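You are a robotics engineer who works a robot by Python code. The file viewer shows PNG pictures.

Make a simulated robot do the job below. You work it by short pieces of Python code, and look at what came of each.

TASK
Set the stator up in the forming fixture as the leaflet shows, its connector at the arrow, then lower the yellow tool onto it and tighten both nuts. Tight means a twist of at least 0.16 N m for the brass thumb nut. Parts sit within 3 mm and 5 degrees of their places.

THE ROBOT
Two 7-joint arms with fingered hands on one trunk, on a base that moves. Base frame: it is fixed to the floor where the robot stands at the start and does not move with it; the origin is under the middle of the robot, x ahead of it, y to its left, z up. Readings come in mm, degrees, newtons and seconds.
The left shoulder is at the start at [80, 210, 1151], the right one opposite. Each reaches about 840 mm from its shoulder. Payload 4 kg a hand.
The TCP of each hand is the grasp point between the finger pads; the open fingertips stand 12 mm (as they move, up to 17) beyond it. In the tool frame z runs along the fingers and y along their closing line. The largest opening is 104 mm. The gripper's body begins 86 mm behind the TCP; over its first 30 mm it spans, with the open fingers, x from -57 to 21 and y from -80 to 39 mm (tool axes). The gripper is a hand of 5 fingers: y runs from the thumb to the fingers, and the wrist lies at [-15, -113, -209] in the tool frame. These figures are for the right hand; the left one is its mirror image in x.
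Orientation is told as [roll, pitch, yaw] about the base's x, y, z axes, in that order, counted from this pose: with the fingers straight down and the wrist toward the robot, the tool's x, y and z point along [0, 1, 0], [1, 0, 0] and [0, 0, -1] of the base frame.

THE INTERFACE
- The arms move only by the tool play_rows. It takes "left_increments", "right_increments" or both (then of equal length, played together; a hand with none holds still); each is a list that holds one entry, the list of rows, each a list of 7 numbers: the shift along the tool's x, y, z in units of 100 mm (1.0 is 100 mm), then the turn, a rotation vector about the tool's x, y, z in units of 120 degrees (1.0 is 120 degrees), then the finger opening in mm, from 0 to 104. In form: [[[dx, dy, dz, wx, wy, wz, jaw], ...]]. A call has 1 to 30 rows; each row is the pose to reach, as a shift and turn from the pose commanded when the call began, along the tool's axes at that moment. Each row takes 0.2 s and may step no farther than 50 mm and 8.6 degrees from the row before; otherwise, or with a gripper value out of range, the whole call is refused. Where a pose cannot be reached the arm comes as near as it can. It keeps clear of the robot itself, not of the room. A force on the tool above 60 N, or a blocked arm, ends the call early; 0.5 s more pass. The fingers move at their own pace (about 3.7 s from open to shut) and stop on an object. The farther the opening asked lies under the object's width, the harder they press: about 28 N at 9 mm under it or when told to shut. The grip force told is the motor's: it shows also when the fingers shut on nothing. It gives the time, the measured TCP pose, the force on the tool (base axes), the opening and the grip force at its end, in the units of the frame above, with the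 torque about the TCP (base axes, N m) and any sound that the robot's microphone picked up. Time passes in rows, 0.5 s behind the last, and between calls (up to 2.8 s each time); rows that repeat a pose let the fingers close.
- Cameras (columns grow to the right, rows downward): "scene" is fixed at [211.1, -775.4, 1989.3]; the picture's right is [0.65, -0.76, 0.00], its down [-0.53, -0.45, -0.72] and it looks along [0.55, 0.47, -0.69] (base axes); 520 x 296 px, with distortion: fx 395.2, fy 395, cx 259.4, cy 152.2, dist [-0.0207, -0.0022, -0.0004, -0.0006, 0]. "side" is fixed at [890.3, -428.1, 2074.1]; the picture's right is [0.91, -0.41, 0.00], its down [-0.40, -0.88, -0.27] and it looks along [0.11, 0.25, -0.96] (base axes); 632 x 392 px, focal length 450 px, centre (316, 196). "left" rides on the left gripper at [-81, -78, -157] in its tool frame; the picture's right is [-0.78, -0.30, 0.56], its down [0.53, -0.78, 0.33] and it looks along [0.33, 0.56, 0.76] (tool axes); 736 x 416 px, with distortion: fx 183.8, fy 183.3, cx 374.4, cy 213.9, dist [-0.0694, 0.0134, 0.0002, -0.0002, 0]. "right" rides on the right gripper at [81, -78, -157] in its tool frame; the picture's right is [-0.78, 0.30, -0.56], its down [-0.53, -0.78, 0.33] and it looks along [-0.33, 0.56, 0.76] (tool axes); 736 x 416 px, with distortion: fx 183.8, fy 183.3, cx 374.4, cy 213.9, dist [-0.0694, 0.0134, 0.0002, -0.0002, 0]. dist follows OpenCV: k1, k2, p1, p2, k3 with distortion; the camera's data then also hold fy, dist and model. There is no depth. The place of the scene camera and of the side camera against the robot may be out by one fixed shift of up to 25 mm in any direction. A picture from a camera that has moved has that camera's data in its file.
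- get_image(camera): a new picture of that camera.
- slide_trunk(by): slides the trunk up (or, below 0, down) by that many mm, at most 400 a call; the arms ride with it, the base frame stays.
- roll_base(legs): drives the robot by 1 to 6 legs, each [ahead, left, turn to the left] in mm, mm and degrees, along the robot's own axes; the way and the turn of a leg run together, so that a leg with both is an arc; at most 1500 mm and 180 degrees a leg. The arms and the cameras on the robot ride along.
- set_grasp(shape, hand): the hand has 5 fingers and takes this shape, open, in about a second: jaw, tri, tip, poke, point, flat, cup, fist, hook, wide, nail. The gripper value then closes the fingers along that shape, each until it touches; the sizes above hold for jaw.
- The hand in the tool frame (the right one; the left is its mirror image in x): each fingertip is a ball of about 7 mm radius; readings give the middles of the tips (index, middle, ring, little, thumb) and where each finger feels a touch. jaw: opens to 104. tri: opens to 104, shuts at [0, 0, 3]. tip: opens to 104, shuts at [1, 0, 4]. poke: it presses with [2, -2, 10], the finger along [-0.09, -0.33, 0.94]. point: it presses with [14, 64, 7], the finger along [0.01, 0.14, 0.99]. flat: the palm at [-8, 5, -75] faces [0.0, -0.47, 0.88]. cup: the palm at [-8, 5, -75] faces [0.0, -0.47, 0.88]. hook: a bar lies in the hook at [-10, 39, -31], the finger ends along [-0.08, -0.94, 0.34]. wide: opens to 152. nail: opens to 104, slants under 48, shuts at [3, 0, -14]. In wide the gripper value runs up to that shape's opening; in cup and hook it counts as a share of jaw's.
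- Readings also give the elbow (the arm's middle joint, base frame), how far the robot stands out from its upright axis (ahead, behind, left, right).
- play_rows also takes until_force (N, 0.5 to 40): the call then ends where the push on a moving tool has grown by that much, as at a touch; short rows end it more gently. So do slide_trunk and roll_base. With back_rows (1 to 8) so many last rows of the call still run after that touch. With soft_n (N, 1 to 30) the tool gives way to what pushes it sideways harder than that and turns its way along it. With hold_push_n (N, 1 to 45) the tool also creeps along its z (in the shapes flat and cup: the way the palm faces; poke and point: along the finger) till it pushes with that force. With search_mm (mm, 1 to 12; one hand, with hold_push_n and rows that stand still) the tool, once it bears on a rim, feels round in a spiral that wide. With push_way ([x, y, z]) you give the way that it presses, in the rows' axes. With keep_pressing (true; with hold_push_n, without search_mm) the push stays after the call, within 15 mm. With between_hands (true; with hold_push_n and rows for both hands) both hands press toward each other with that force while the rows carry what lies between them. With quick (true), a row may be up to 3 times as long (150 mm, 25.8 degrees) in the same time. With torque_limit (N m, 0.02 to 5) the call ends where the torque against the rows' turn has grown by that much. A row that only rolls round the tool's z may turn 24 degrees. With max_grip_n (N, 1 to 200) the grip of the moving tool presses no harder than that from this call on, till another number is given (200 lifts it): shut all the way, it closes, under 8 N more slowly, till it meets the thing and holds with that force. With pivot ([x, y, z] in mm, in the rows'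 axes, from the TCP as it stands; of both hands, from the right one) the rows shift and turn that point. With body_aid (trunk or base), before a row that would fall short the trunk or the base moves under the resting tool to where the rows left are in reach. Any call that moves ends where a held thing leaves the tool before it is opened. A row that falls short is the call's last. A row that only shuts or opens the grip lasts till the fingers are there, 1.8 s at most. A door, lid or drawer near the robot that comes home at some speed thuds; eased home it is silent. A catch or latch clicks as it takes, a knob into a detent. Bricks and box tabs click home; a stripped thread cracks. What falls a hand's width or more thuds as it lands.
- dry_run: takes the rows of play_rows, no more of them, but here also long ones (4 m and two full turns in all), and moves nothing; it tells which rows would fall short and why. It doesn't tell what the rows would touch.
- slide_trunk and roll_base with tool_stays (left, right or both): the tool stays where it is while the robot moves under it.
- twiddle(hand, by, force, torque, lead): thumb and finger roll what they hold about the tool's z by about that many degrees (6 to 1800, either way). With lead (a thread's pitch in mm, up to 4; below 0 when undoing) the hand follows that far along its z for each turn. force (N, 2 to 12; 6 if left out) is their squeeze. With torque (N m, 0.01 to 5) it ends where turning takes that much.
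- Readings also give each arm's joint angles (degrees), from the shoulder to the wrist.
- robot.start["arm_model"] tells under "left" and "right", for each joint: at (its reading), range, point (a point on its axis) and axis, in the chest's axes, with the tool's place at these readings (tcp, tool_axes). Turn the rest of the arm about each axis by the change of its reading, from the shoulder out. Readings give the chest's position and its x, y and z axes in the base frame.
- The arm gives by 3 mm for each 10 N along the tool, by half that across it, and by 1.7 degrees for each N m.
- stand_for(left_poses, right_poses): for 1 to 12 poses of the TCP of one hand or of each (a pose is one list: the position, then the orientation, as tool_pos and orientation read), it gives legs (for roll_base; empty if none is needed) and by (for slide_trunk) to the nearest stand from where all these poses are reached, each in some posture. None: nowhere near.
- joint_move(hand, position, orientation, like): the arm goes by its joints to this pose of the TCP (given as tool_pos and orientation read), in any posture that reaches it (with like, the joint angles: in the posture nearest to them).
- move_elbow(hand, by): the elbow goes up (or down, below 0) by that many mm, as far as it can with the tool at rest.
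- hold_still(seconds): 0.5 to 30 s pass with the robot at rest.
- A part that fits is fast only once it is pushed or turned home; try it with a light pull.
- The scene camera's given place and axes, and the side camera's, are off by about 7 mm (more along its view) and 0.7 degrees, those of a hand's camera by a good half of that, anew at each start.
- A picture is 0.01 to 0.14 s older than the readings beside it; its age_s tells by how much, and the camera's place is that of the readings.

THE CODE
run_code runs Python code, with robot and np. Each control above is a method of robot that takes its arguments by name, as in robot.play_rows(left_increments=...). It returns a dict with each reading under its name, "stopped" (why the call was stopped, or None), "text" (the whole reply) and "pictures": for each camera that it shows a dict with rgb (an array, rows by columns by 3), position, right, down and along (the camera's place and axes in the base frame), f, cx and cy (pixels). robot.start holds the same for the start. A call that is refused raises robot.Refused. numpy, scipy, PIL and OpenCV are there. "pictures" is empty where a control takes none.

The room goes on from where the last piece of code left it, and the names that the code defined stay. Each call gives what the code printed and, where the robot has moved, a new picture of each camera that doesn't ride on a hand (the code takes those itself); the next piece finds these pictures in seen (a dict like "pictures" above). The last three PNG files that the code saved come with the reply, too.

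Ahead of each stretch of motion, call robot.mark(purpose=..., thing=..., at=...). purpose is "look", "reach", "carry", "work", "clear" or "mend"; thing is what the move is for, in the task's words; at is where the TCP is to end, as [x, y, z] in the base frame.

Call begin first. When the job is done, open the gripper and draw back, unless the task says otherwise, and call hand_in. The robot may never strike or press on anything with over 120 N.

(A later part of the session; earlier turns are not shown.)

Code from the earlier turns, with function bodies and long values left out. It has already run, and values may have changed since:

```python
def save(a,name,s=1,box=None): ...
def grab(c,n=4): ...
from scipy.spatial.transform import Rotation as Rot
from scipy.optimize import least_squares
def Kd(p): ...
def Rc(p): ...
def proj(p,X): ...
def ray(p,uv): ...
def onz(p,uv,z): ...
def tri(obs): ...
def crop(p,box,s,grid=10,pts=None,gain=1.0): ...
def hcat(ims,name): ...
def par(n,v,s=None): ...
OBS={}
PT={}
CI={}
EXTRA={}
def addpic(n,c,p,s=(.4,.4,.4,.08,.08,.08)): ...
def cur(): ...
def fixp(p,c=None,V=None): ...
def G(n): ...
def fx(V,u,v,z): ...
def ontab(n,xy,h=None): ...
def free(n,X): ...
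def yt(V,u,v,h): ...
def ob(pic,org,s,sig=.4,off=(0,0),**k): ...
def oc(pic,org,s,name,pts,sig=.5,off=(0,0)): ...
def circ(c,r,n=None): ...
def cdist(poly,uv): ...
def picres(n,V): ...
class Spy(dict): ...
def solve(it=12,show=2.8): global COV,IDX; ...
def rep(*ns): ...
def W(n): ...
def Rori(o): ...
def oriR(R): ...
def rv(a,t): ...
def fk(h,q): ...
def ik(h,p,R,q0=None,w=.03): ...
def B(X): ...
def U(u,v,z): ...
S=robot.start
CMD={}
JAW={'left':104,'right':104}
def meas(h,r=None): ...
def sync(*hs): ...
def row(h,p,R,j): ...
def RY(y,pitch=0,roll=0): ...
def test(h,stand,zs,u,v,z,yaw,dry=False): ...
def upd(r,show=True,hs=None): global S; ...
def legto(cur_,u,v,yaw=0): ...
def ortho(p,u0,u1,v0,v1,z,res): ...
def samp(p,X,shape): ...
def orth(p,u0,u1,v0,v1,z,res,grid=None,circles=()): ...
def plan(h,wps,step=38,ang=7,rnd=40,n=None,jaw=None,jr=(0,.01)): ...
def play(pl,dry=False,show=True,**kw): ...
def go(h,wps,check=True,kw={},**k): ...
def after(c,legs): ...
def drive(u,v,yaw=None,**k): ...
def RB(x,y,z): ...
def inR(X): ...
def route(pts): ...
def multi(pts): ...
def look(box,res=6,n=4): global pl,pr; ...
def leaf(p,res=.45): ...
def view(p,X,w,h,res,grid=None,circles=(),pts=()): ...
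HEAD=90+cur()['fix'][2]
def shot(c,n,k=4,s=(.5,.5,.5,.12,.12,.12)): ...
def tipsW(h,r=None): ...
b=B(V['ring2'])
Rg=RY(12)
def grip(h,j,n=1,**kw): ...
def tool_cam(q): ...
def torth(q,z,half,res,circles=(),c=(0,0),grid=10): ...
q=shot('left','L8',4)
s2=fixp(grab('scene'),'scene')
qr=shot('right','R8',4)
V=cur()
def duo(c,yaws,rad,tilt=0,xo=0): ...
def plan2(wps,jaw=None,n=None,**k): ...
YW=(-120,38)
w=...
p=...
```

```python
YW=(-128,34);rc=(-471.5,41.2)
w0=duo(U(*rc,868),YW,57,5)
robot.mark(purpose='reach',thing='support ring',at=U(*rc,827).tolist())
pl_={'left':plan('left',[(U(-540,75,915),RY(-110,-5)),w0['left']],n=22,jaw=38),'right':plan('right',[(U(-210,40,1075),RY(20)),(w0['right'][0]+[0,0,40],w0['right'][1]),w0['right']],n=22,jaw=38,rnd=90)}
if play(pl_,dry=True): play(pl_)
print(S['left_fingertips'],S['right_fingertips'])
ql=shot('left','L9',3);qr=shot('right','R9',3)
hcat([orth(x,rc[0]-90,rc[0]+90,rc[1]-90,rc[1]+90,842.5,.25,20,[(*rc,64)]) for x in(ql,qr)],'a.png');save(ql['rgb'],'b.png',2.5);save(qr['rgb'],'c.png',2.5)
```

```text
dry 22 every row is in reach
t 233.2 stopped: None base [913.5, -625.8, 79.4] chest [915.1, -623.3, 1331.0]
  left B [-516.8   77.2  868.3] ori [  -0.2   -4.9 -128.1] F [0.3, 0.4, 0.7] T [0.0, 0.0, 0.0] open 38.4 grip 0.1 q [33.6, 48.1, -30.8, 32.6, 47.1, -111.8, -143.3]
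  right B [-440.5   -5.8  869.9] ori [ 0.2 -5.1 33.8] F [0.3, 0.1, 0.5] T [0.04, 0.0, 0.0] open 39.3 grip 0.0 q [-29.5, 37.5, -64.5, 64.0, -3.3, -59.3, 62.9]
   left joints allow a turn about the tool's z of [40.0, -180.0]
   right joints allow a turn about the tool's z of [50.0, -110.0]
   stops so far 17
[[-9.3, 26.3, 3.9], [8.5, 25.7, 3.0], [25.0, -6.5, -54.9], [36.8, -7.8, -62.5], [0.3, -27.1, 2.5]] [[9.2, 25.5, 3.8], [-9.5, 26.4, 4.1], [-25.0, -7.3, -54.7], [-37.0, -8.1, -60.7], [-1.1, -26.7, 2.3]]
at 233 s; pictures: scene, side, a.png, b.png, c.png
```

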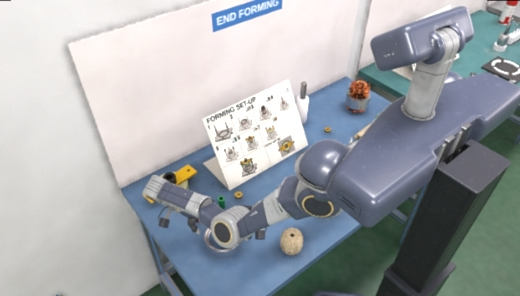

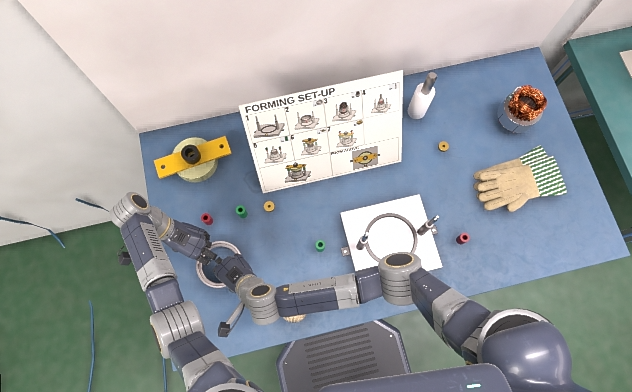

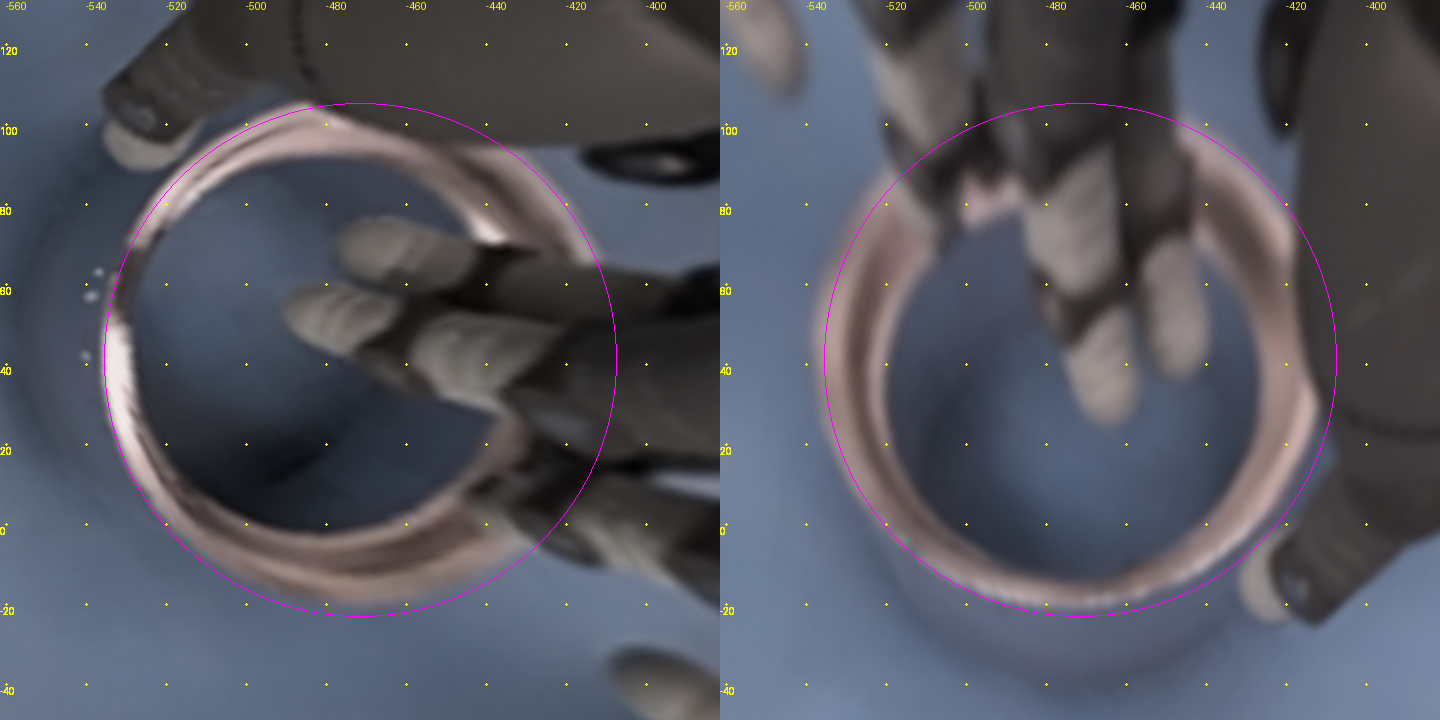

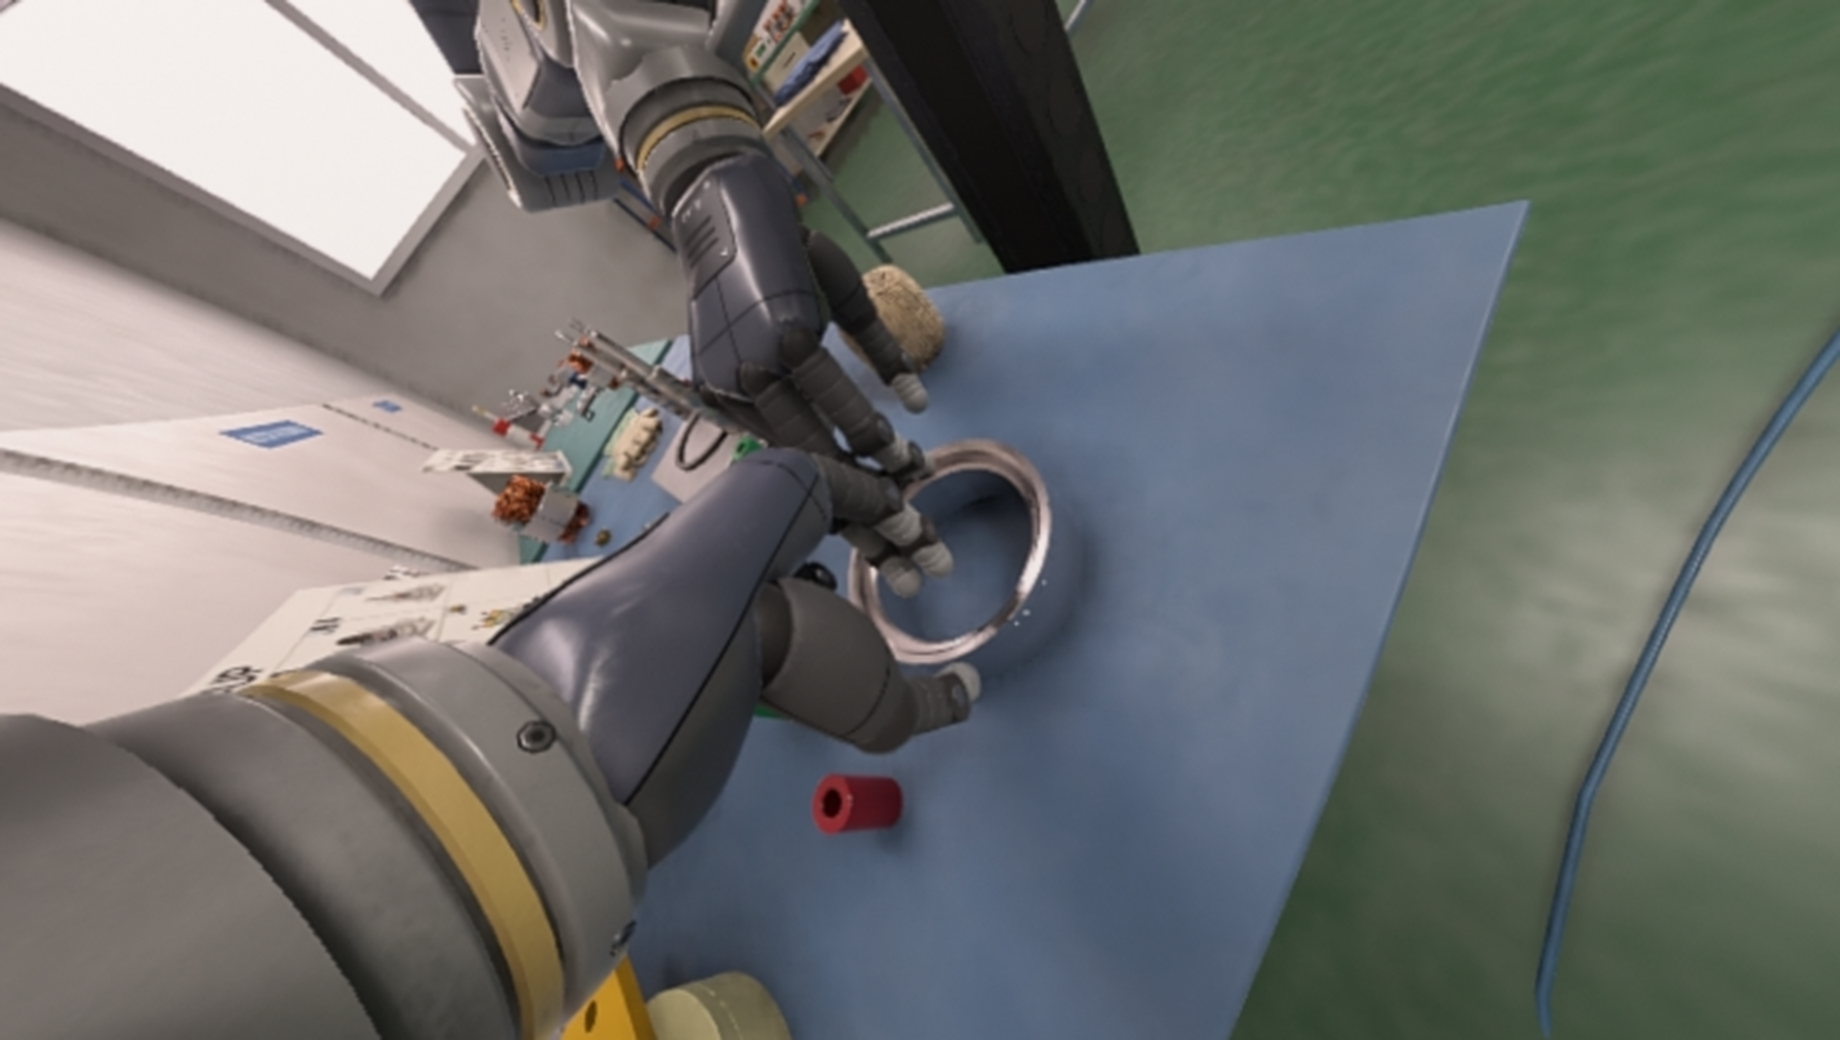

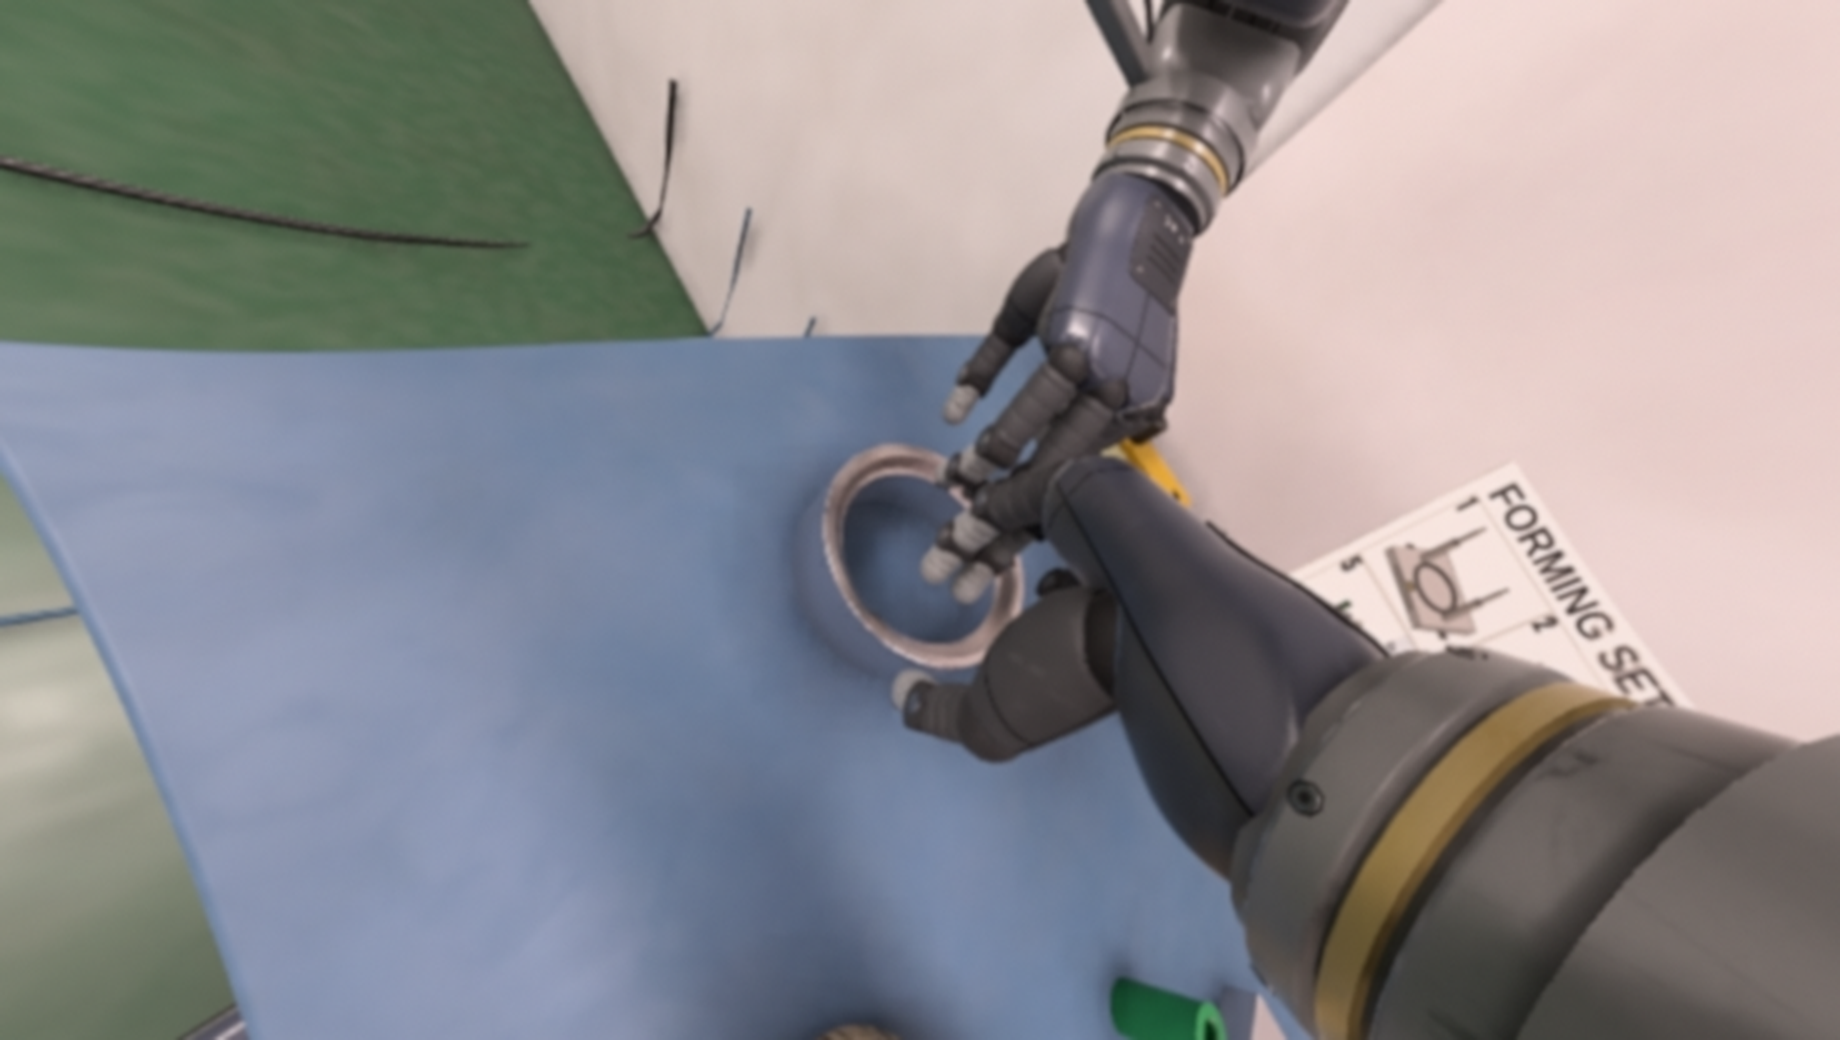

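```python
from scipy.ndimage import gaussian_filter1d,map_coordinates
def sampf(p,X):
    uv=proj(p,X)-.5;return np.stack([map_coordinates(p['rgb'][...,k],[uv[:,1],uv[:,0]],order=1,mode='nearest') for k in range(3)],-1)
def autoedge(pic,name,c,r,f,rng=6,thr=25,sig=.7,n=24,ok=None):
    q=G(pic);out=[];rs=np.arange(r-rng,r+rng,.1)
    for t in np.linspace(0,2*np.pi,n,endpoint=False):
        X=np.array(c)+rs[:,None]*[np.cos(t),np.sin(t),0];uv=proj(q,X)
        if uv.min()<2 or uv[:,0].max()>q['rgb'].shape[1]-2 or uv[:,1].max()>q['rgb'].shape[0]-2: continue
        col=sampf(q,X);s=f(col);g=-gaussian_filter1d(s,6,order=1);i=g.argmax()
        if 12<i<len(rs)-12 and s[max(i-20,0)]-s[min(i+20,len(rs)-1)]>thr and(ok is None or ok(col[max(i-20,0)],col[min(i+20,len(rs)-1)])): out.append(uv[i])
    if name and out: oc(pic,(0,0),1,name,out,sig)
    return out
par('ring3',U(*rc,0)[:2]);CI['ring3']=lambda V:(np.r_[V['ring3'],V['T'][0]+V['hRing'][0]],V['rRing'][0])
okr=lambda a,b:a[0]>a[2] and a[0]>110 and b[2]>b[0]
for n in('L8','L9','R9'): print(n,len(autoedge(n,'ring3',U(*rc,842.5),64,lambda c:c[:,0],7,ok=okr)))
print(len(autoedge('L4','ring2',np.r_[cur()['ring2'],843],64,lambda c:c[:,0],7,ok=okr)))
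ob('L9',(0,0),2.5,.5,r1=(832,803),tabFL=(1529,199),nut2=(603,537));ob('R9',(0,0),2.5,.6,tabFL=(250,342),lfTL=(1515,461))
EXTRA['ringtouch']=lambda V:(V['T']+V['hRing']-843.3)/1.
solve();rep('fix','T','zP','cam_left','cam_right','hG','hN','hRing','rRing','pic_L9','pic_R9','pic_L8','pic_R8','pic_left3');print(B(cur()['ring3']))
hcat([crop(G(n),(330,160,430,320),6,10,proj(G(n),np.r_[tipsW('left'),tipsW('right')])) for n in('L9','R9')],'a.png')
```

```text
L8 23
L9 14
R9 16
11
rms 2.54
 off side0 tabFL [-2.6 -9.8]
 off right0 tabFL [-10.6  -9. ]
 off left2 postL [0.1 2. ]
 off left2 tabFL [-0.5 -5.8]
 off L9 tabFL [-0.3 13.5]
 off R9 tabFL [-21.   -0.2]
fix [1171.17, -300.67, -10.92] +- [0.6, 0.7, 0.1]
T [803.8] +- [1.3]
zP [824.18] +- [1.1]
cam_left [0.58, -0.37, -0.91, 0.03, 0.04, 0.3] +- [0.7, 0.6, 0.9, 0.1, 0.1, 0.1]
cam_right [-0.81, -2.86, -2.97, 0.24, -0.24, -0.17] +- [0.9, 0.8, 1.0, 0.1, 0.1, 0.1]
hG [47.71] +- [1.0]
hN [12.03] +- [1.1]
hRing [39.52] +- [1.0]
rRing [63.84] +- [0.2]
pic_L9 [0.95, -0.24, 0.67, 0.02, -0.05, 0.18] +- [0.4, 0.5, 0.5, 0.1, 0.1, 0.1]
pic_R9 [0.79, 0.09, -1.36, 0.07, -0.17, -0.04] +- [0.5, 0.5, 0.5, 0.1, 0.1, 0.1]
pic_L8 [-0.3, -0.05, -0.24, 0.01, -0.07, 0.01] +- [0.4, 0.4, 0.5, 0.1, 0.1, 0.1]
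pic_R8 [-0.07, -0.29, 1.18, -0.03, 0.26, 0.06] +- [0.4, 0.5, 0.4, 0.1, 0.1, 0.1]
pic_left3 [0.16, -0.27, -1.01, -0.08, 0.18, -0.01] +- [0.6, 0.6, 0.5, 0.1, 0.1, 0.1]
[-472.4   41.1]
at 233 s; pictures: a.png
```

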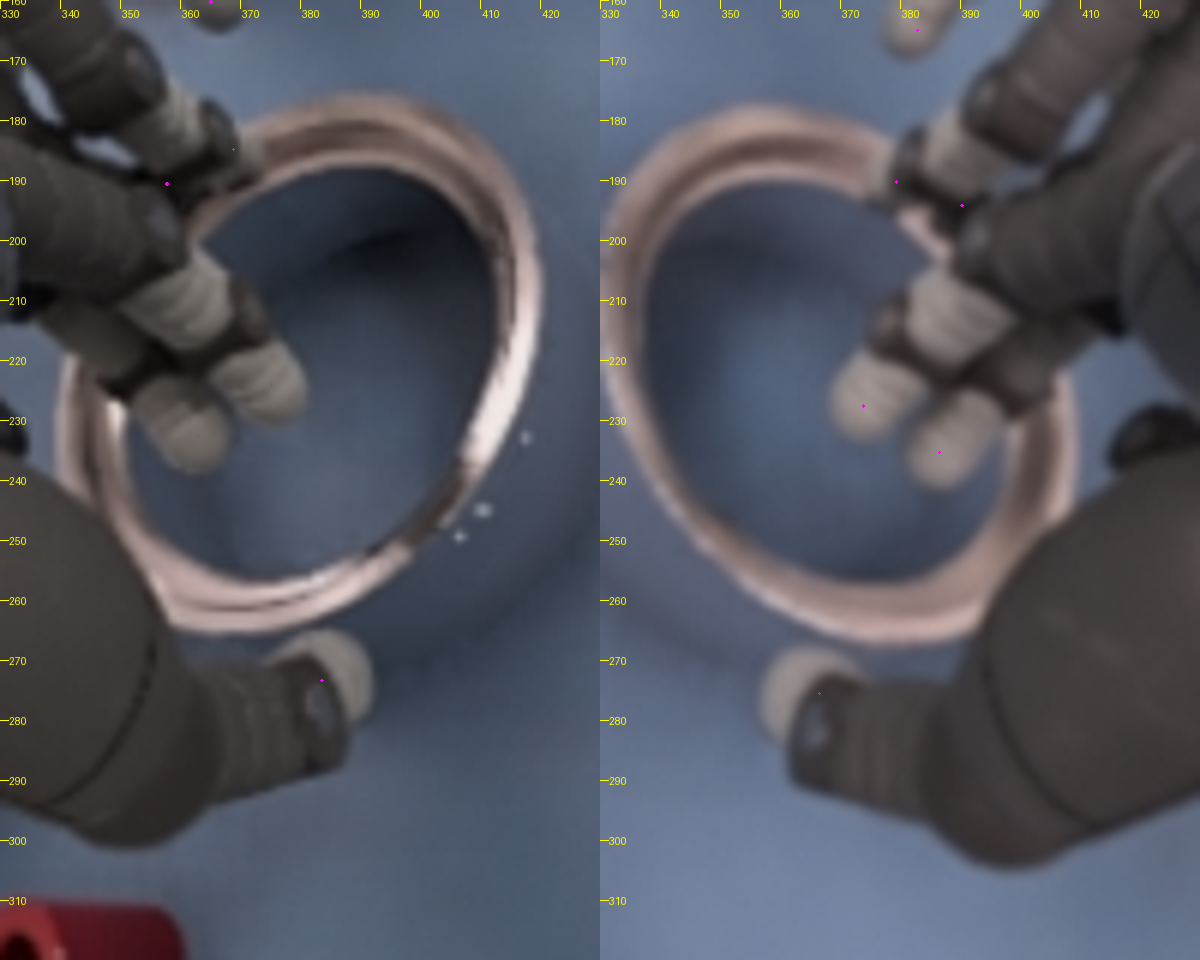

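```python
OBS['R9']=[o for o in OBS['R9'] if o[0]!='tabFL']
def obtips(pic,h,**k):
    X=tipsW(h)
    for n,uv in k.items():
        x=X[dict(i=0,m=1,t=4)[n]].copy();PT[pic+n]=lambda V,x=x:x;ob(pic,(0,0),1,.8,**{pic+n:uv})
obtips('L9','left',i=(375.2,224.9),m=(362.4,233),t=(384,273.3));obtips('R9','right',i=(374.3,227.3),m=(387,235.8),t=(365,275.7))
solve();rep('fix','T','zP','cam_left','cam_right','hRing','rRing','pic_L9','pic_R9');V=cur();T=V['T'][0];zP=V['zP'][0];rw=V['ring3'];print(B(rw))
w1=duo([*rw,827],YW,57,5)
play(plan2([w1],step=14),until_force=8)
if not S['stopped']:
    play({h:[(*w1[h],0)]*2 for h in w1});print(S['left_fingertips'],S['right_fingertips'])
```

```text
rms 0.69
fix [1172.22, -299.8, -10.72] +- [0.6, 0.7, 0.1]
T [801.34] +- [1.1]
zP [823.16] +- [0.8]
cam_left [0.64, -0.81, -0.7, -0.09, 0.14, 0.08] +- [0.6, 0.5, 0.7, 0.1, 0.1, 0.1]
cam_right [-0.97, -2.48, -0.23, 0.35, -0.21, -0.27] +- [0.6, 0.7, 0.9, 0.1, 0.1, 0.1]
hRing [41.86] +- [0.9]
rRing [63.62] +- [0.2]
pic_L9 [0.21, -0.39, -0.1, 0.16, 0.02, 0.0] +- [0.4, 0.4, 0.4, 0.1, 0.1, 0.1]
pic_R9 [0.26, 0.34, -0.11, -0.07, 0.06, -0.02] +- [0.5, 0.5, 0.5, 0.1, 0.1, 0.1]
[-472.6   41.9]
t 235.3 stopped: None base [913.5, -625.8, 79.4] chest [915.1, -623.3, 1331.0]
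  left B [-517.6   77.8  827.1] ori [  -0.1   -4.9 -128.1] F [-0.4, -0.9, 0.4] T [0.02, -0.02, 0.0] open 38.4 grip 0.1 q [29.6, 51.2, -30.6, 18.0, 46.9, -103.3, -149.9]
  right B [-441.1   -4.4  829.6] ori [ 0.2 -5.  33.8] F [0.2, -0.8, -0.1] T [-0.01, -0.02, 0.02] open 39.3 grip 0.0 q [-32.3, 36.4, -64.1, 56.1, -5.7, -52.8, 66.4]
   left joints allow a turn about the tool's z of [20.0, -190.0]
   right joints allow a turn about the tool's z of [60.0, -50.0]
   stops so far 17
t 237.8 stopped: None base [913.5, -625.8, 79.4] chest [915.3, -623.1, 1331.0]
  left B [-517.7   77.5  826.8] ori [  -0.2   -5.  -128.1] F [0.2, -0.9, 0.2] T [-0.03, -0.01, -0.02] open 8.7 grip 20.0 q [29.6, 51.2, -30.7, 18.0, 46.8, -103.3, -149.9]
  right B [-439.9   -4.9  830.7] ori [ 0.2 -5.  33.5] F [1.0, 2.1, -0.1] T [-0.01, -0.02, -0.09] open 7.2 grip 27.9 q [-32.4, 36.5, -64.0, 56.1, -5.8, -53.0, 66.5]
   left_mean force [0.44, -0.62, 0.16]
   left_touch [[-8.8, 7.3, 3.4], [9.9, 8.6, 2.8], None, None, [0.3, -4.2, 2.6]]
   right_mean force [0.0, 0.9, 0.07]
   right_touch [[11.0, 6.4, 4.0], [-7.9, 6.8, 3.2], None, None, [0.5, -6.2, 1.9]]
   left joints allow a turn about the tool's z of [20.0, -190.0]
   right joints allow a turn about the tool's z of [60.0, -50.0]
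   stops so far 17
[[-8.4, 12.0, 4.4], [9.6, 11.6, 3.9], [25.2, -6.7, -64.1], [37.0, -7.0, -68.4], [0.5, -9.6, 2.2]] [[11.6, 11.5, 4.3], [-6.1, 11.1, 2.1], [-25.5, -6.9, -63.0], [-35.4, -7.4, -68.3], [1.4, -11.1, 1.6]]
at 238 s; pictures: scene, side
```

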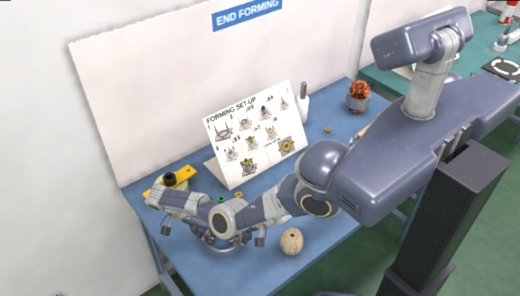

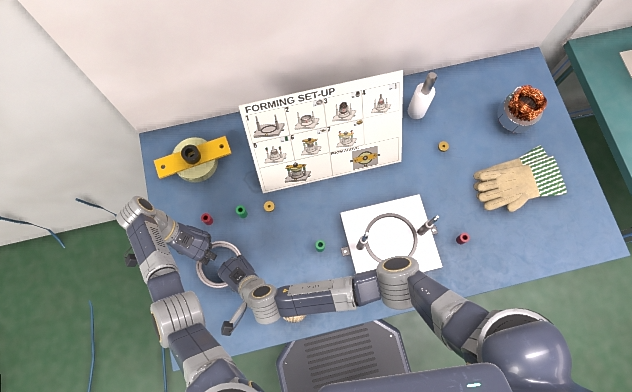

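```python
robot.mark(purpose='carry',thing='support ring',at=U(0,0,849).tolist())
def sh2(w,d): return {h:(w[h][0]+d,w[h][1]) for h in w}
def hold(pl,n=3): return {h:v+[v[-1]]*n for h,v in pl.items()}
play(hold(plan2([sh2(w1,[0,0,25])],step=7),2));print(S['left_fingertips'],S['right_fingertips'])
```

```text
t 239.8 stopped: None base [913.5, -625.8, 79.4] chest [914.6, -620.4, 1329.0]
  left B [-518.    77.1  850.1] ori [  -0.3   -5.  -128. ] F [-0.1, -2.7, -7.4] T [-0.05, 0.01, 0.01] open 6.6 grip 28.4 q [32.3, 48.9, -30.5, 27.5, 46.4, -108.7, -145.7]
  right B [-440.4   -4.2  851.9] ori [ 0.4 -4.8 33.6] F [-0.4, 3.5, -7.1] T [-0.02, 0.01, -0.17] open 6.2 grip 28.0 q [-30.7, 36.5, -63.6, 60.8, -4.8, -56.5, 64.0]
   left_mean force [0.06, -2.43, -6.61]
   left_touch [[-10.1, 6.8, 4.5], [7.6, 6.9, 3.7], None, None, [-1.2, -4.5, 2.9]]
   right_mean force [-0.62, 2.32, -6.95]
   right_touch [[15.5, 6.6, 3.0], [-6.9, 7.4, 3.3], None, None, [2.7, -6.5, 2.6]]
   left joints allow a turn about the tool's z of [30.0, -180.0]
   right joints allow a turn about the tool's z of [50.0, -110.0]
   stops so far 17
[[-9.2, 11.6, 4.1], [7.3, 11.9, 4.5], [24.1, -4.3, -65.5], [37.8, -5.9, -70.1], [-0.5, -9.8, 2.4]] [[13.6, 9.1, 4.5], [-6.0, 11.5, 3.1], [-24.4, -4.8, -66.1], [-37.0, -5.2, -69.6], [3.2, -11.7, 1.1]]
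at 240 s; pictures: scene, side
```

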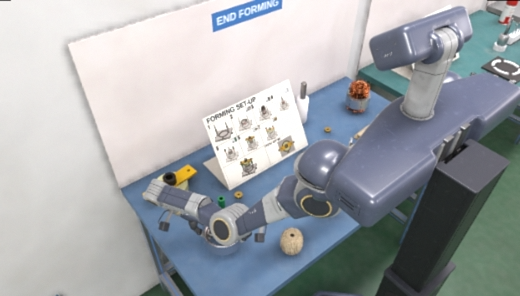

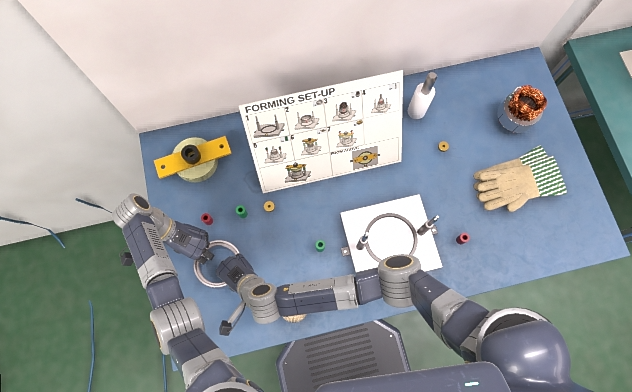

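```python
pl_=plan2([duo(U(-360,30,1058),YW,57,5),duo(U(0,0,1058),YW,57,5),duo(U(0,0,1015),YW,57,5)],step=24,rnd=60)
if play(pl_,dry=True): play(pl_)
print(S['left_fingertips'],S['right_fingertips'],B(S['left_elbow']),B(S['right_elbow']))
ql=shot('left','L10',3);qr=shot('right','R10',3)
zr=(S['left_tool_pos'][2]+S['right_tool_pos'][2])/2+14
hcat([orth(x,-110,110,-110,110,zr,.25,20,[(0,0,63.7)]) for x in(ql,qr)],'a.png');save(ql['rgb'],'b.png',2.5);save(qr['rgb'],'c.png',2.5)
```

```text
dry 29 every row is in reach
t 245.9 stopped: None base [913.5, -625.8, 79.4] chest [918.3, -622.6, 1331.2]
  left B [ -42.2   33.9 1014.3] ori [  -0.3   -4.9 -128.3] F [0.6, -4.5, -6.5] T [-0.01, 0.04, 0.0] open 7.4 grip 28.6 q [-4.4, 64.7, -71.1, 58.5, 98.8, -78.1, -73.8]
  right B [  34.2  -47.7 1014.6] ori [ 0.3 -5.2 33.6] F [-1.6, 4.0, -6.9] T [0.05, 0.04, -0.15] open 5.0 grip 28.1 q [75.8, -12.9, -34.7, 132.4, 35.2, -106.6, -61.0]
   left_touch [[-8.9, 7.0, 2.9], [7.9, 8.0, 3.0], None, None, [0.0, -4.4, 1.6]]
   right_touch [[11.5, 6.4, 3.9], [-5.9, 5.9, 2.6], None, None, [2.8, -7.2, 2.3]]
   left joints allow a turn about the tool's z of [80.0, -240.0]
   right joints allow a turn about the tool's z of [160.0, -20.0]
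   stops so far 17
[[-8.7, 11.1, 4.0], [7.3, 11.9, 4.5], [24.1, -4.3, -65.5], [37.8, -5.9, -70.1], [0.5, -10.4, 2.1]] [[11.2, 8.9, 4.8], [-4.7, 10.1, 3.7], [-24.4, -4.8, -66.1], [-37.0, -5.2, -69.6], [3.2, -11.7, 1.1]] [-399.8  -21.5 1193.2] [ -58.6 -318.7 1040.7]
at 246 s; pictures: scene, side, a.png, b.png, c.png
```

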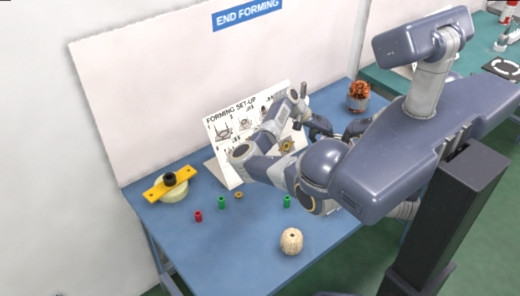

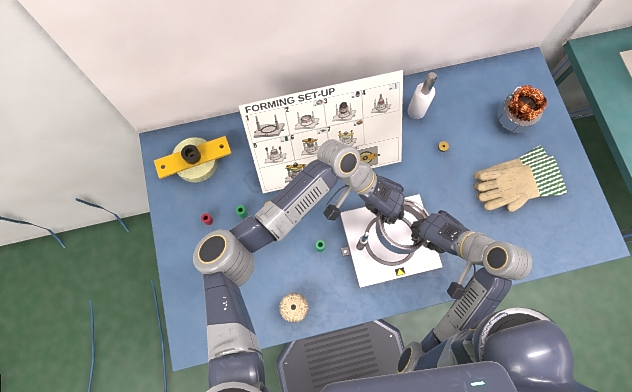

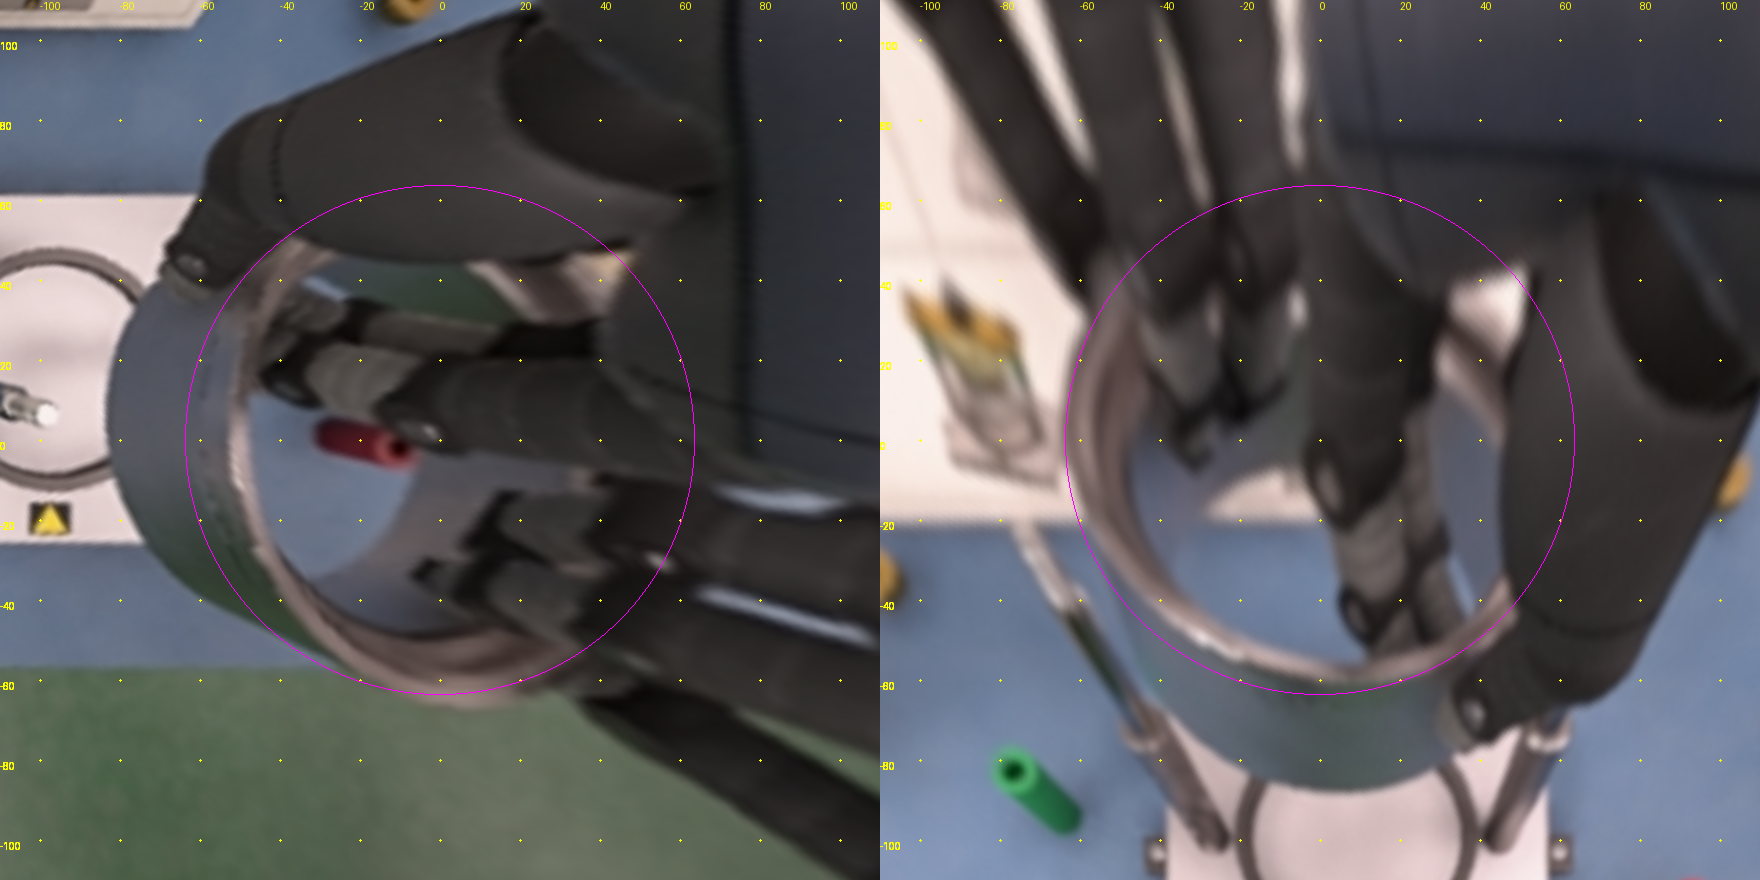

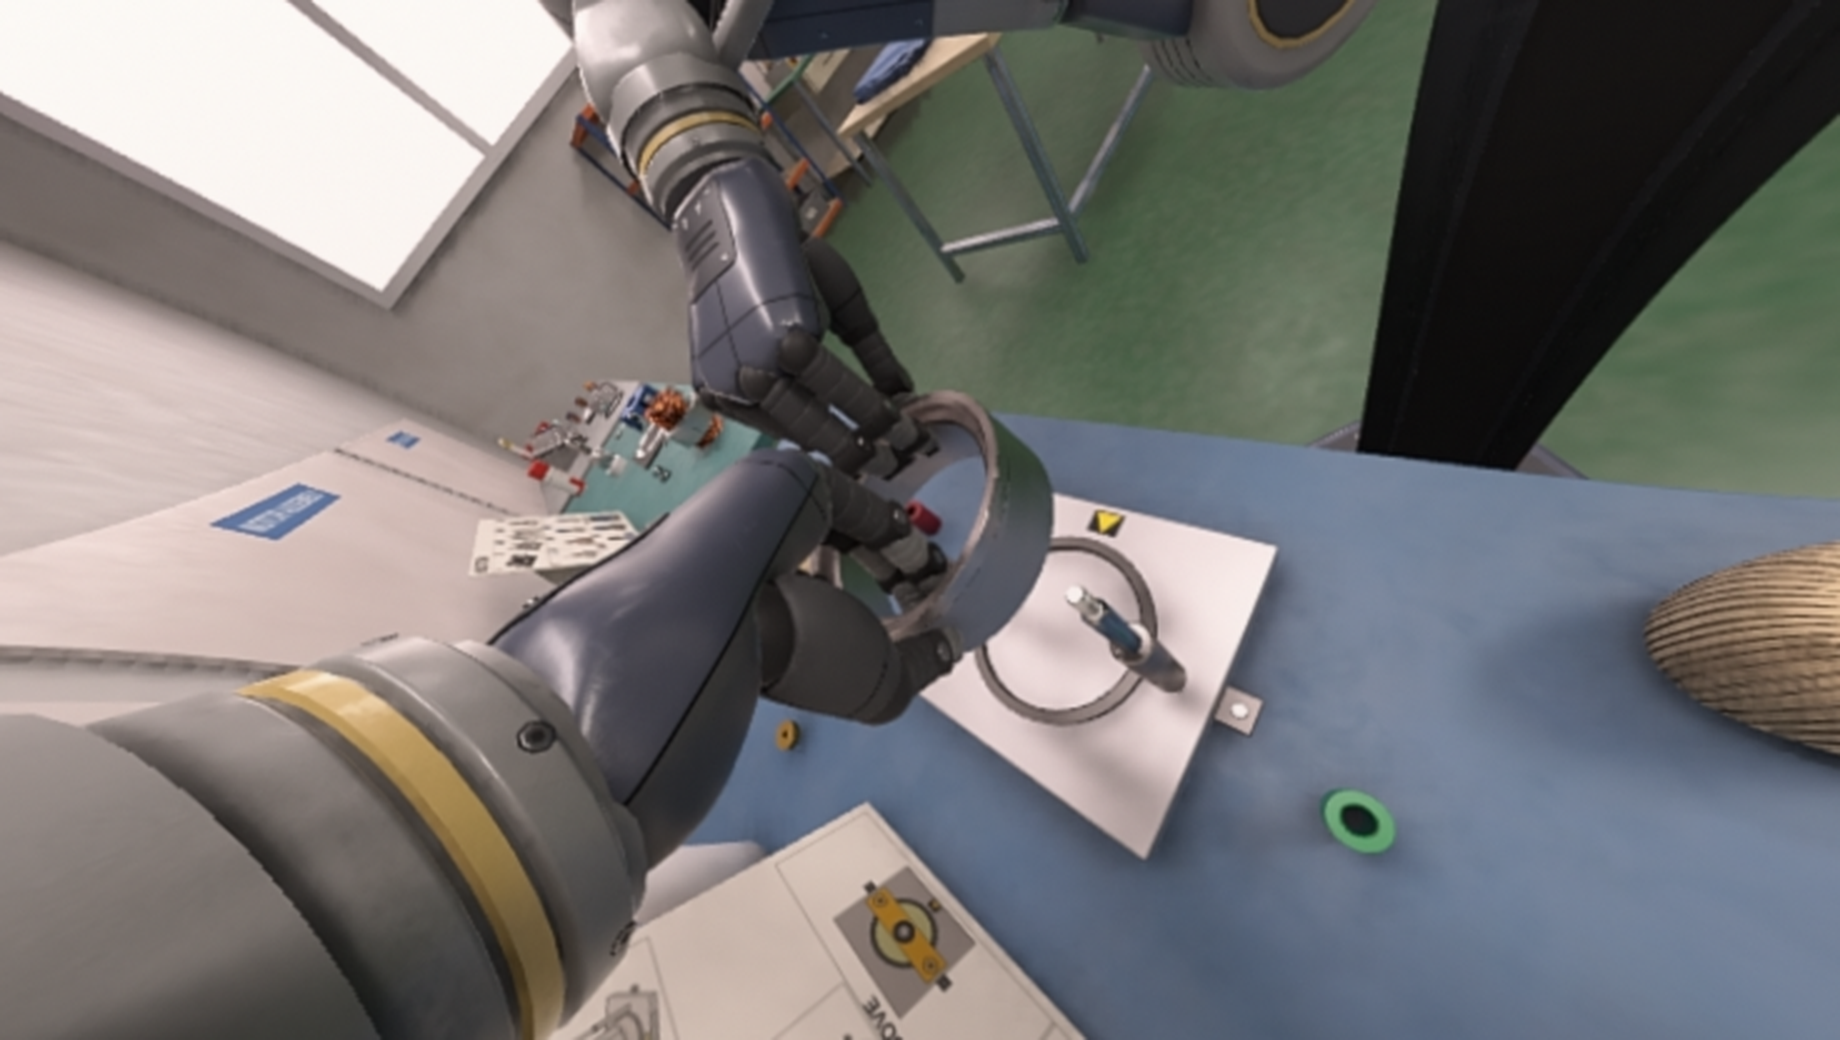

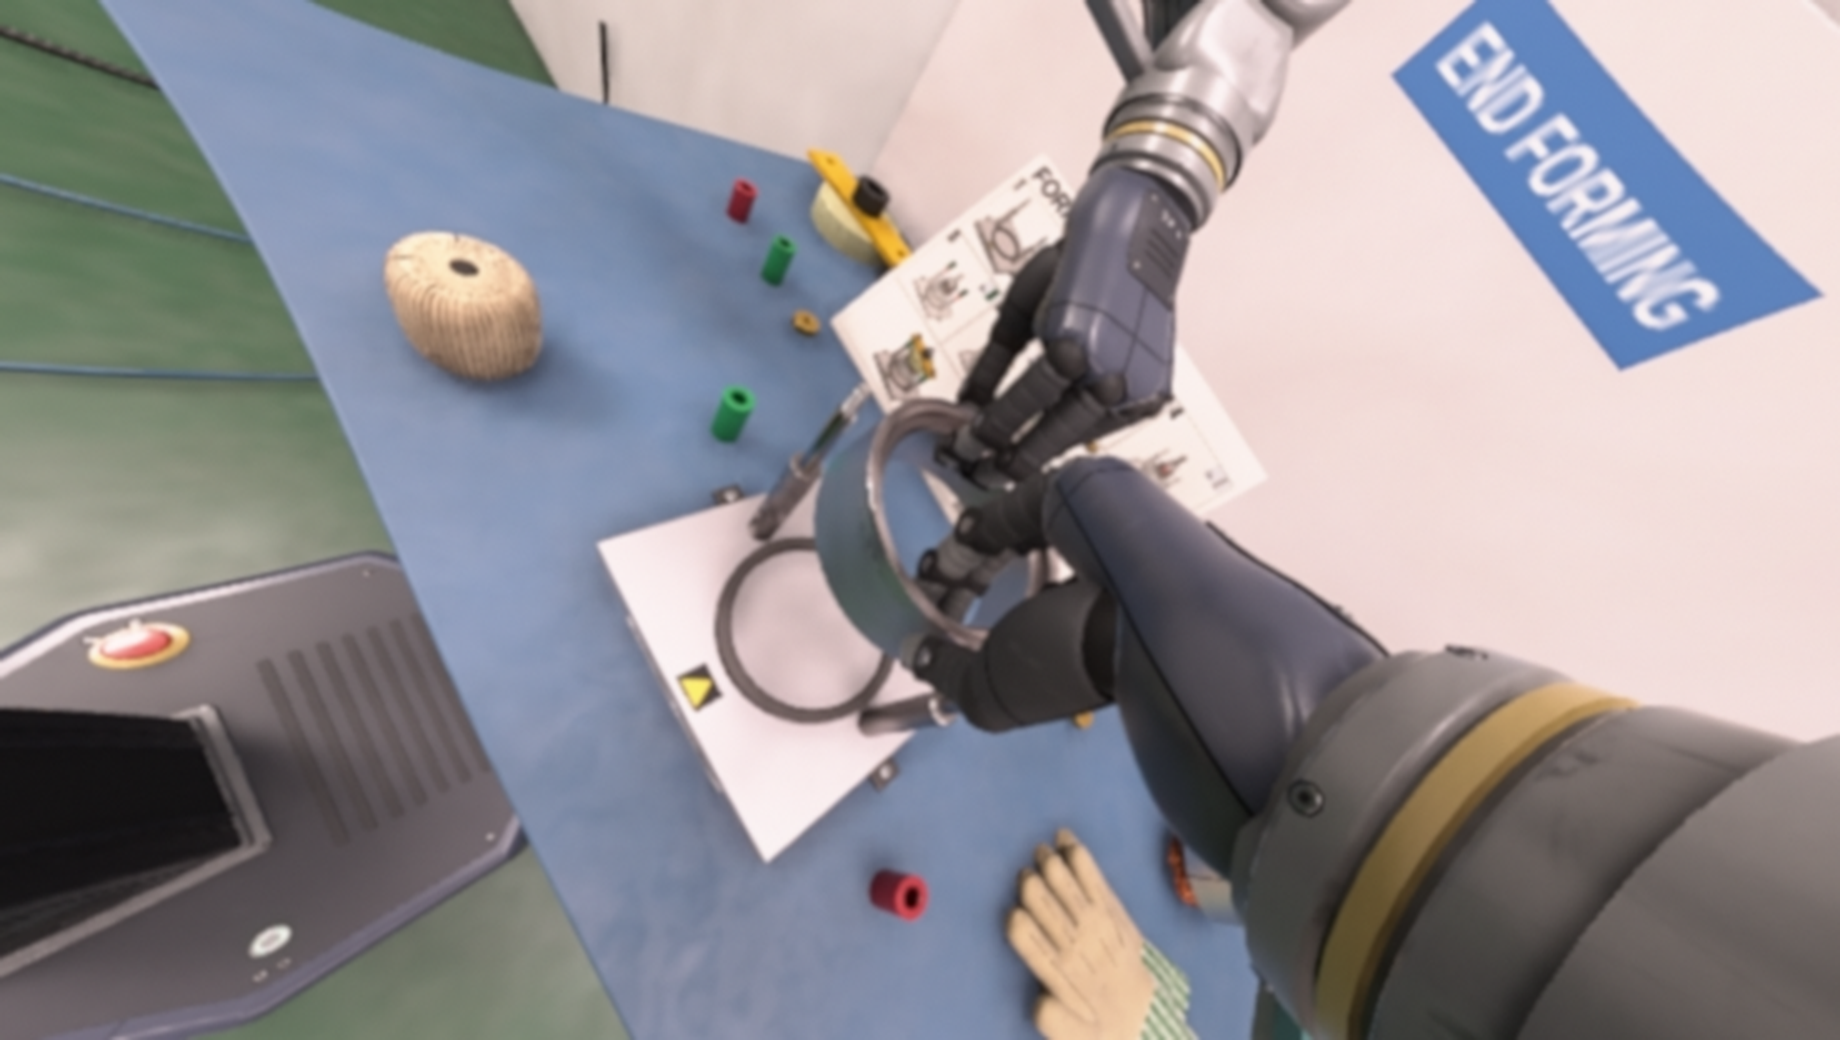

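```python
def o2px(q,u0,v1,z,res,pts,off=0): return proj(q,[U(u0+(x-off)*res,v1-y*res,z) for x,y in pts])
E=[('L10',0,o2px(ql,-110,110,zr,.25,[(228,430),(236,330),(245,520),(290,620),(380,690),(470,710),(540,697),(280,250)])),
('L10',-41.8,o2px(ql,-110,110,zr,.25,[(107,410),(125,320),(120,490),(180,580),(250,625)])),
('R10',0,o2px(qr,-110,110,zr,.25,[(1060,410),(1075,340),(1090,520),(1170,620),(1260,668),(1350,682),(1450,657),(1510,615)],880)),
('R10',-41.8,o2px(qr,-110,110,zr,.25,[(1345,793),(1250,775),(1180,725),(1430,778)],880))]
ob('L10',(0,0),2.5,.45,plFL=(1279,546),plBL=(1146,859),arrow=(1106,522),g2=(1359,821),nut2=(785,735),lfBR=(868,801),postL=(1075,595))
ob('R10',(0,0),2.5,.5,plFL=(596,545),plFR=(767,863),arrow=(699,688),g2=(739,398),nut1=(807,321),g1=(784,243),r1=(745,187),r2=(912,898),lfBL=(830,321),lfTL=(1040,153),twine=(463,267),hL=(829,163))
solve();rep('fix','T','zP','zT','d');V=cur();zP=V['zP'][0]
def tcirc(x,dz,r):
    Rb=Rot.from_euler('z',cur()['fix'][2],degrees=True)*Rot.from_rotvec(np.radians([x[3],x[4],0]));return U(*x[:3])+Rb.apply(circ([0,0,dz],r))
def fitcyl(E,x0,r=None,ts=20):
    Q={e[0]:G(e[0]) for e in E}
    f=lambda x:np.concatenate([cdist(proj(Q[e[0]],tcirc(x,e[1],r if len(e)<4 else e[3])),np.array(e[2])) for e in E]+[x[3:]/ts])
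    s=least_squares(f,np.array(x0,float),loss='soft_l1',diff_step=None);print('fit u,v,z,rot_u,rot_v',s.x,'res',np.abs(s.fun).mean().round(2),'+-',np.sqrt(np.diag(np.linalg.inv(s.jac.T@s.jac)))*.5);return s.x
xr=fitcyl(E,[0,0,zr,0,0],63.7)
```

```text
rms 0.7
fix [1172.6, -298.73, -10.63] +- [0.4, 0.5, 0.1]
T [801.2] +- [1.0]
zP [823.23] +- [0.7]
zT [1006.02] +- [0.9]
d [88.12] +- [0.2]
fit u,v,z,rot_u,rot_v [   3.    -1.5 1029.5   -4.8    5.4] res 0.56 +- [0.2 0.2 0.4 0.4 0.5]
at 246 s; pictures: none, as the robot has not moved
```

```python
def rigid(x,target,hs=('left','right'),yaw=0):
    "poses that level the body fitted as x and bring its reference point to target"
    Rz=Rot.from_euler('z',cur()['fix'][2],degrees=True);D=(Rot.from_euler('z',yaw,degrees=True)*Rz*Rot.from_rotvec(-np.radians([x[3],x[4],0]))*Rz.inv()).as_matrix()
    return {h:(U(*target)+D@(CMD[h][0]-U(*x[:3])),D@CMD[h][1]) for h in hs}
pl_=plan2([rigid(xr,(0,0,985)),rigid(xr,(0,0,zP+41.8+13))],step=16)
if play(pl_,dry=True): play(hold(pl_,1))
ql=shot('left','L11',3);qr=shot('right','R11',3)
zr=zP+54.8
hcat([orth(x,-110,110,-110,110,zr,.25,20,[(0,0,63.7)]) for x in(ql,qr)],'a.png')
hcat([orth(x,-110,110,-110,110,zP+4,.25,20,[(0,0,74.3)]) for x in(ql,qr)],'b.png');save(ql['rgb'],'c.png',2.5)
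```

```text
dry 12 every row is in reach
t 248.8 stopped: None base [913.5, -625.8, 79.4] chest [918.0, -622.7, 1331.1]
  left B [-45.   37.  863.3] ori [   7.1   -6.2 -128.9] F [1.1, -1.3, -8.0] T [0.03, 0.07, -0.04] open 7.3 grip 28.5 q [-7.5, 50.5, -71.8, 43.7, 96.3, -63.9, -98.2]
  right B [ 32.1 -44.8 863.6] ori [-7.  -6.  34.8] F [-1.0, 0.6, -5.8] T [0.03, 0.09, 0.01] open 6.5 grip 28.5 q [71.4, -29.8, -21.3, 110.6, 33.5, -76.3, -96.6]
   left_touch [[-9.4, 7.2, 2.9], [9.1, 7.3, 2.9], None, None, [-0.3, -5.5, 3.1]]
   right_touch [[8.6, 6.2, 2.9], [-10.2, 6.5, 3.2], None, None, [0.9, -6.4, 3.2]]
   left joints allow a turn about the tool's z of [40.0, -230.0]
   right joints allow a turn about the tool's z of [80.0, -90.0]
   stops so far 17
at 249 s; pictures: scene, side, a.png, b.png, c.png
```

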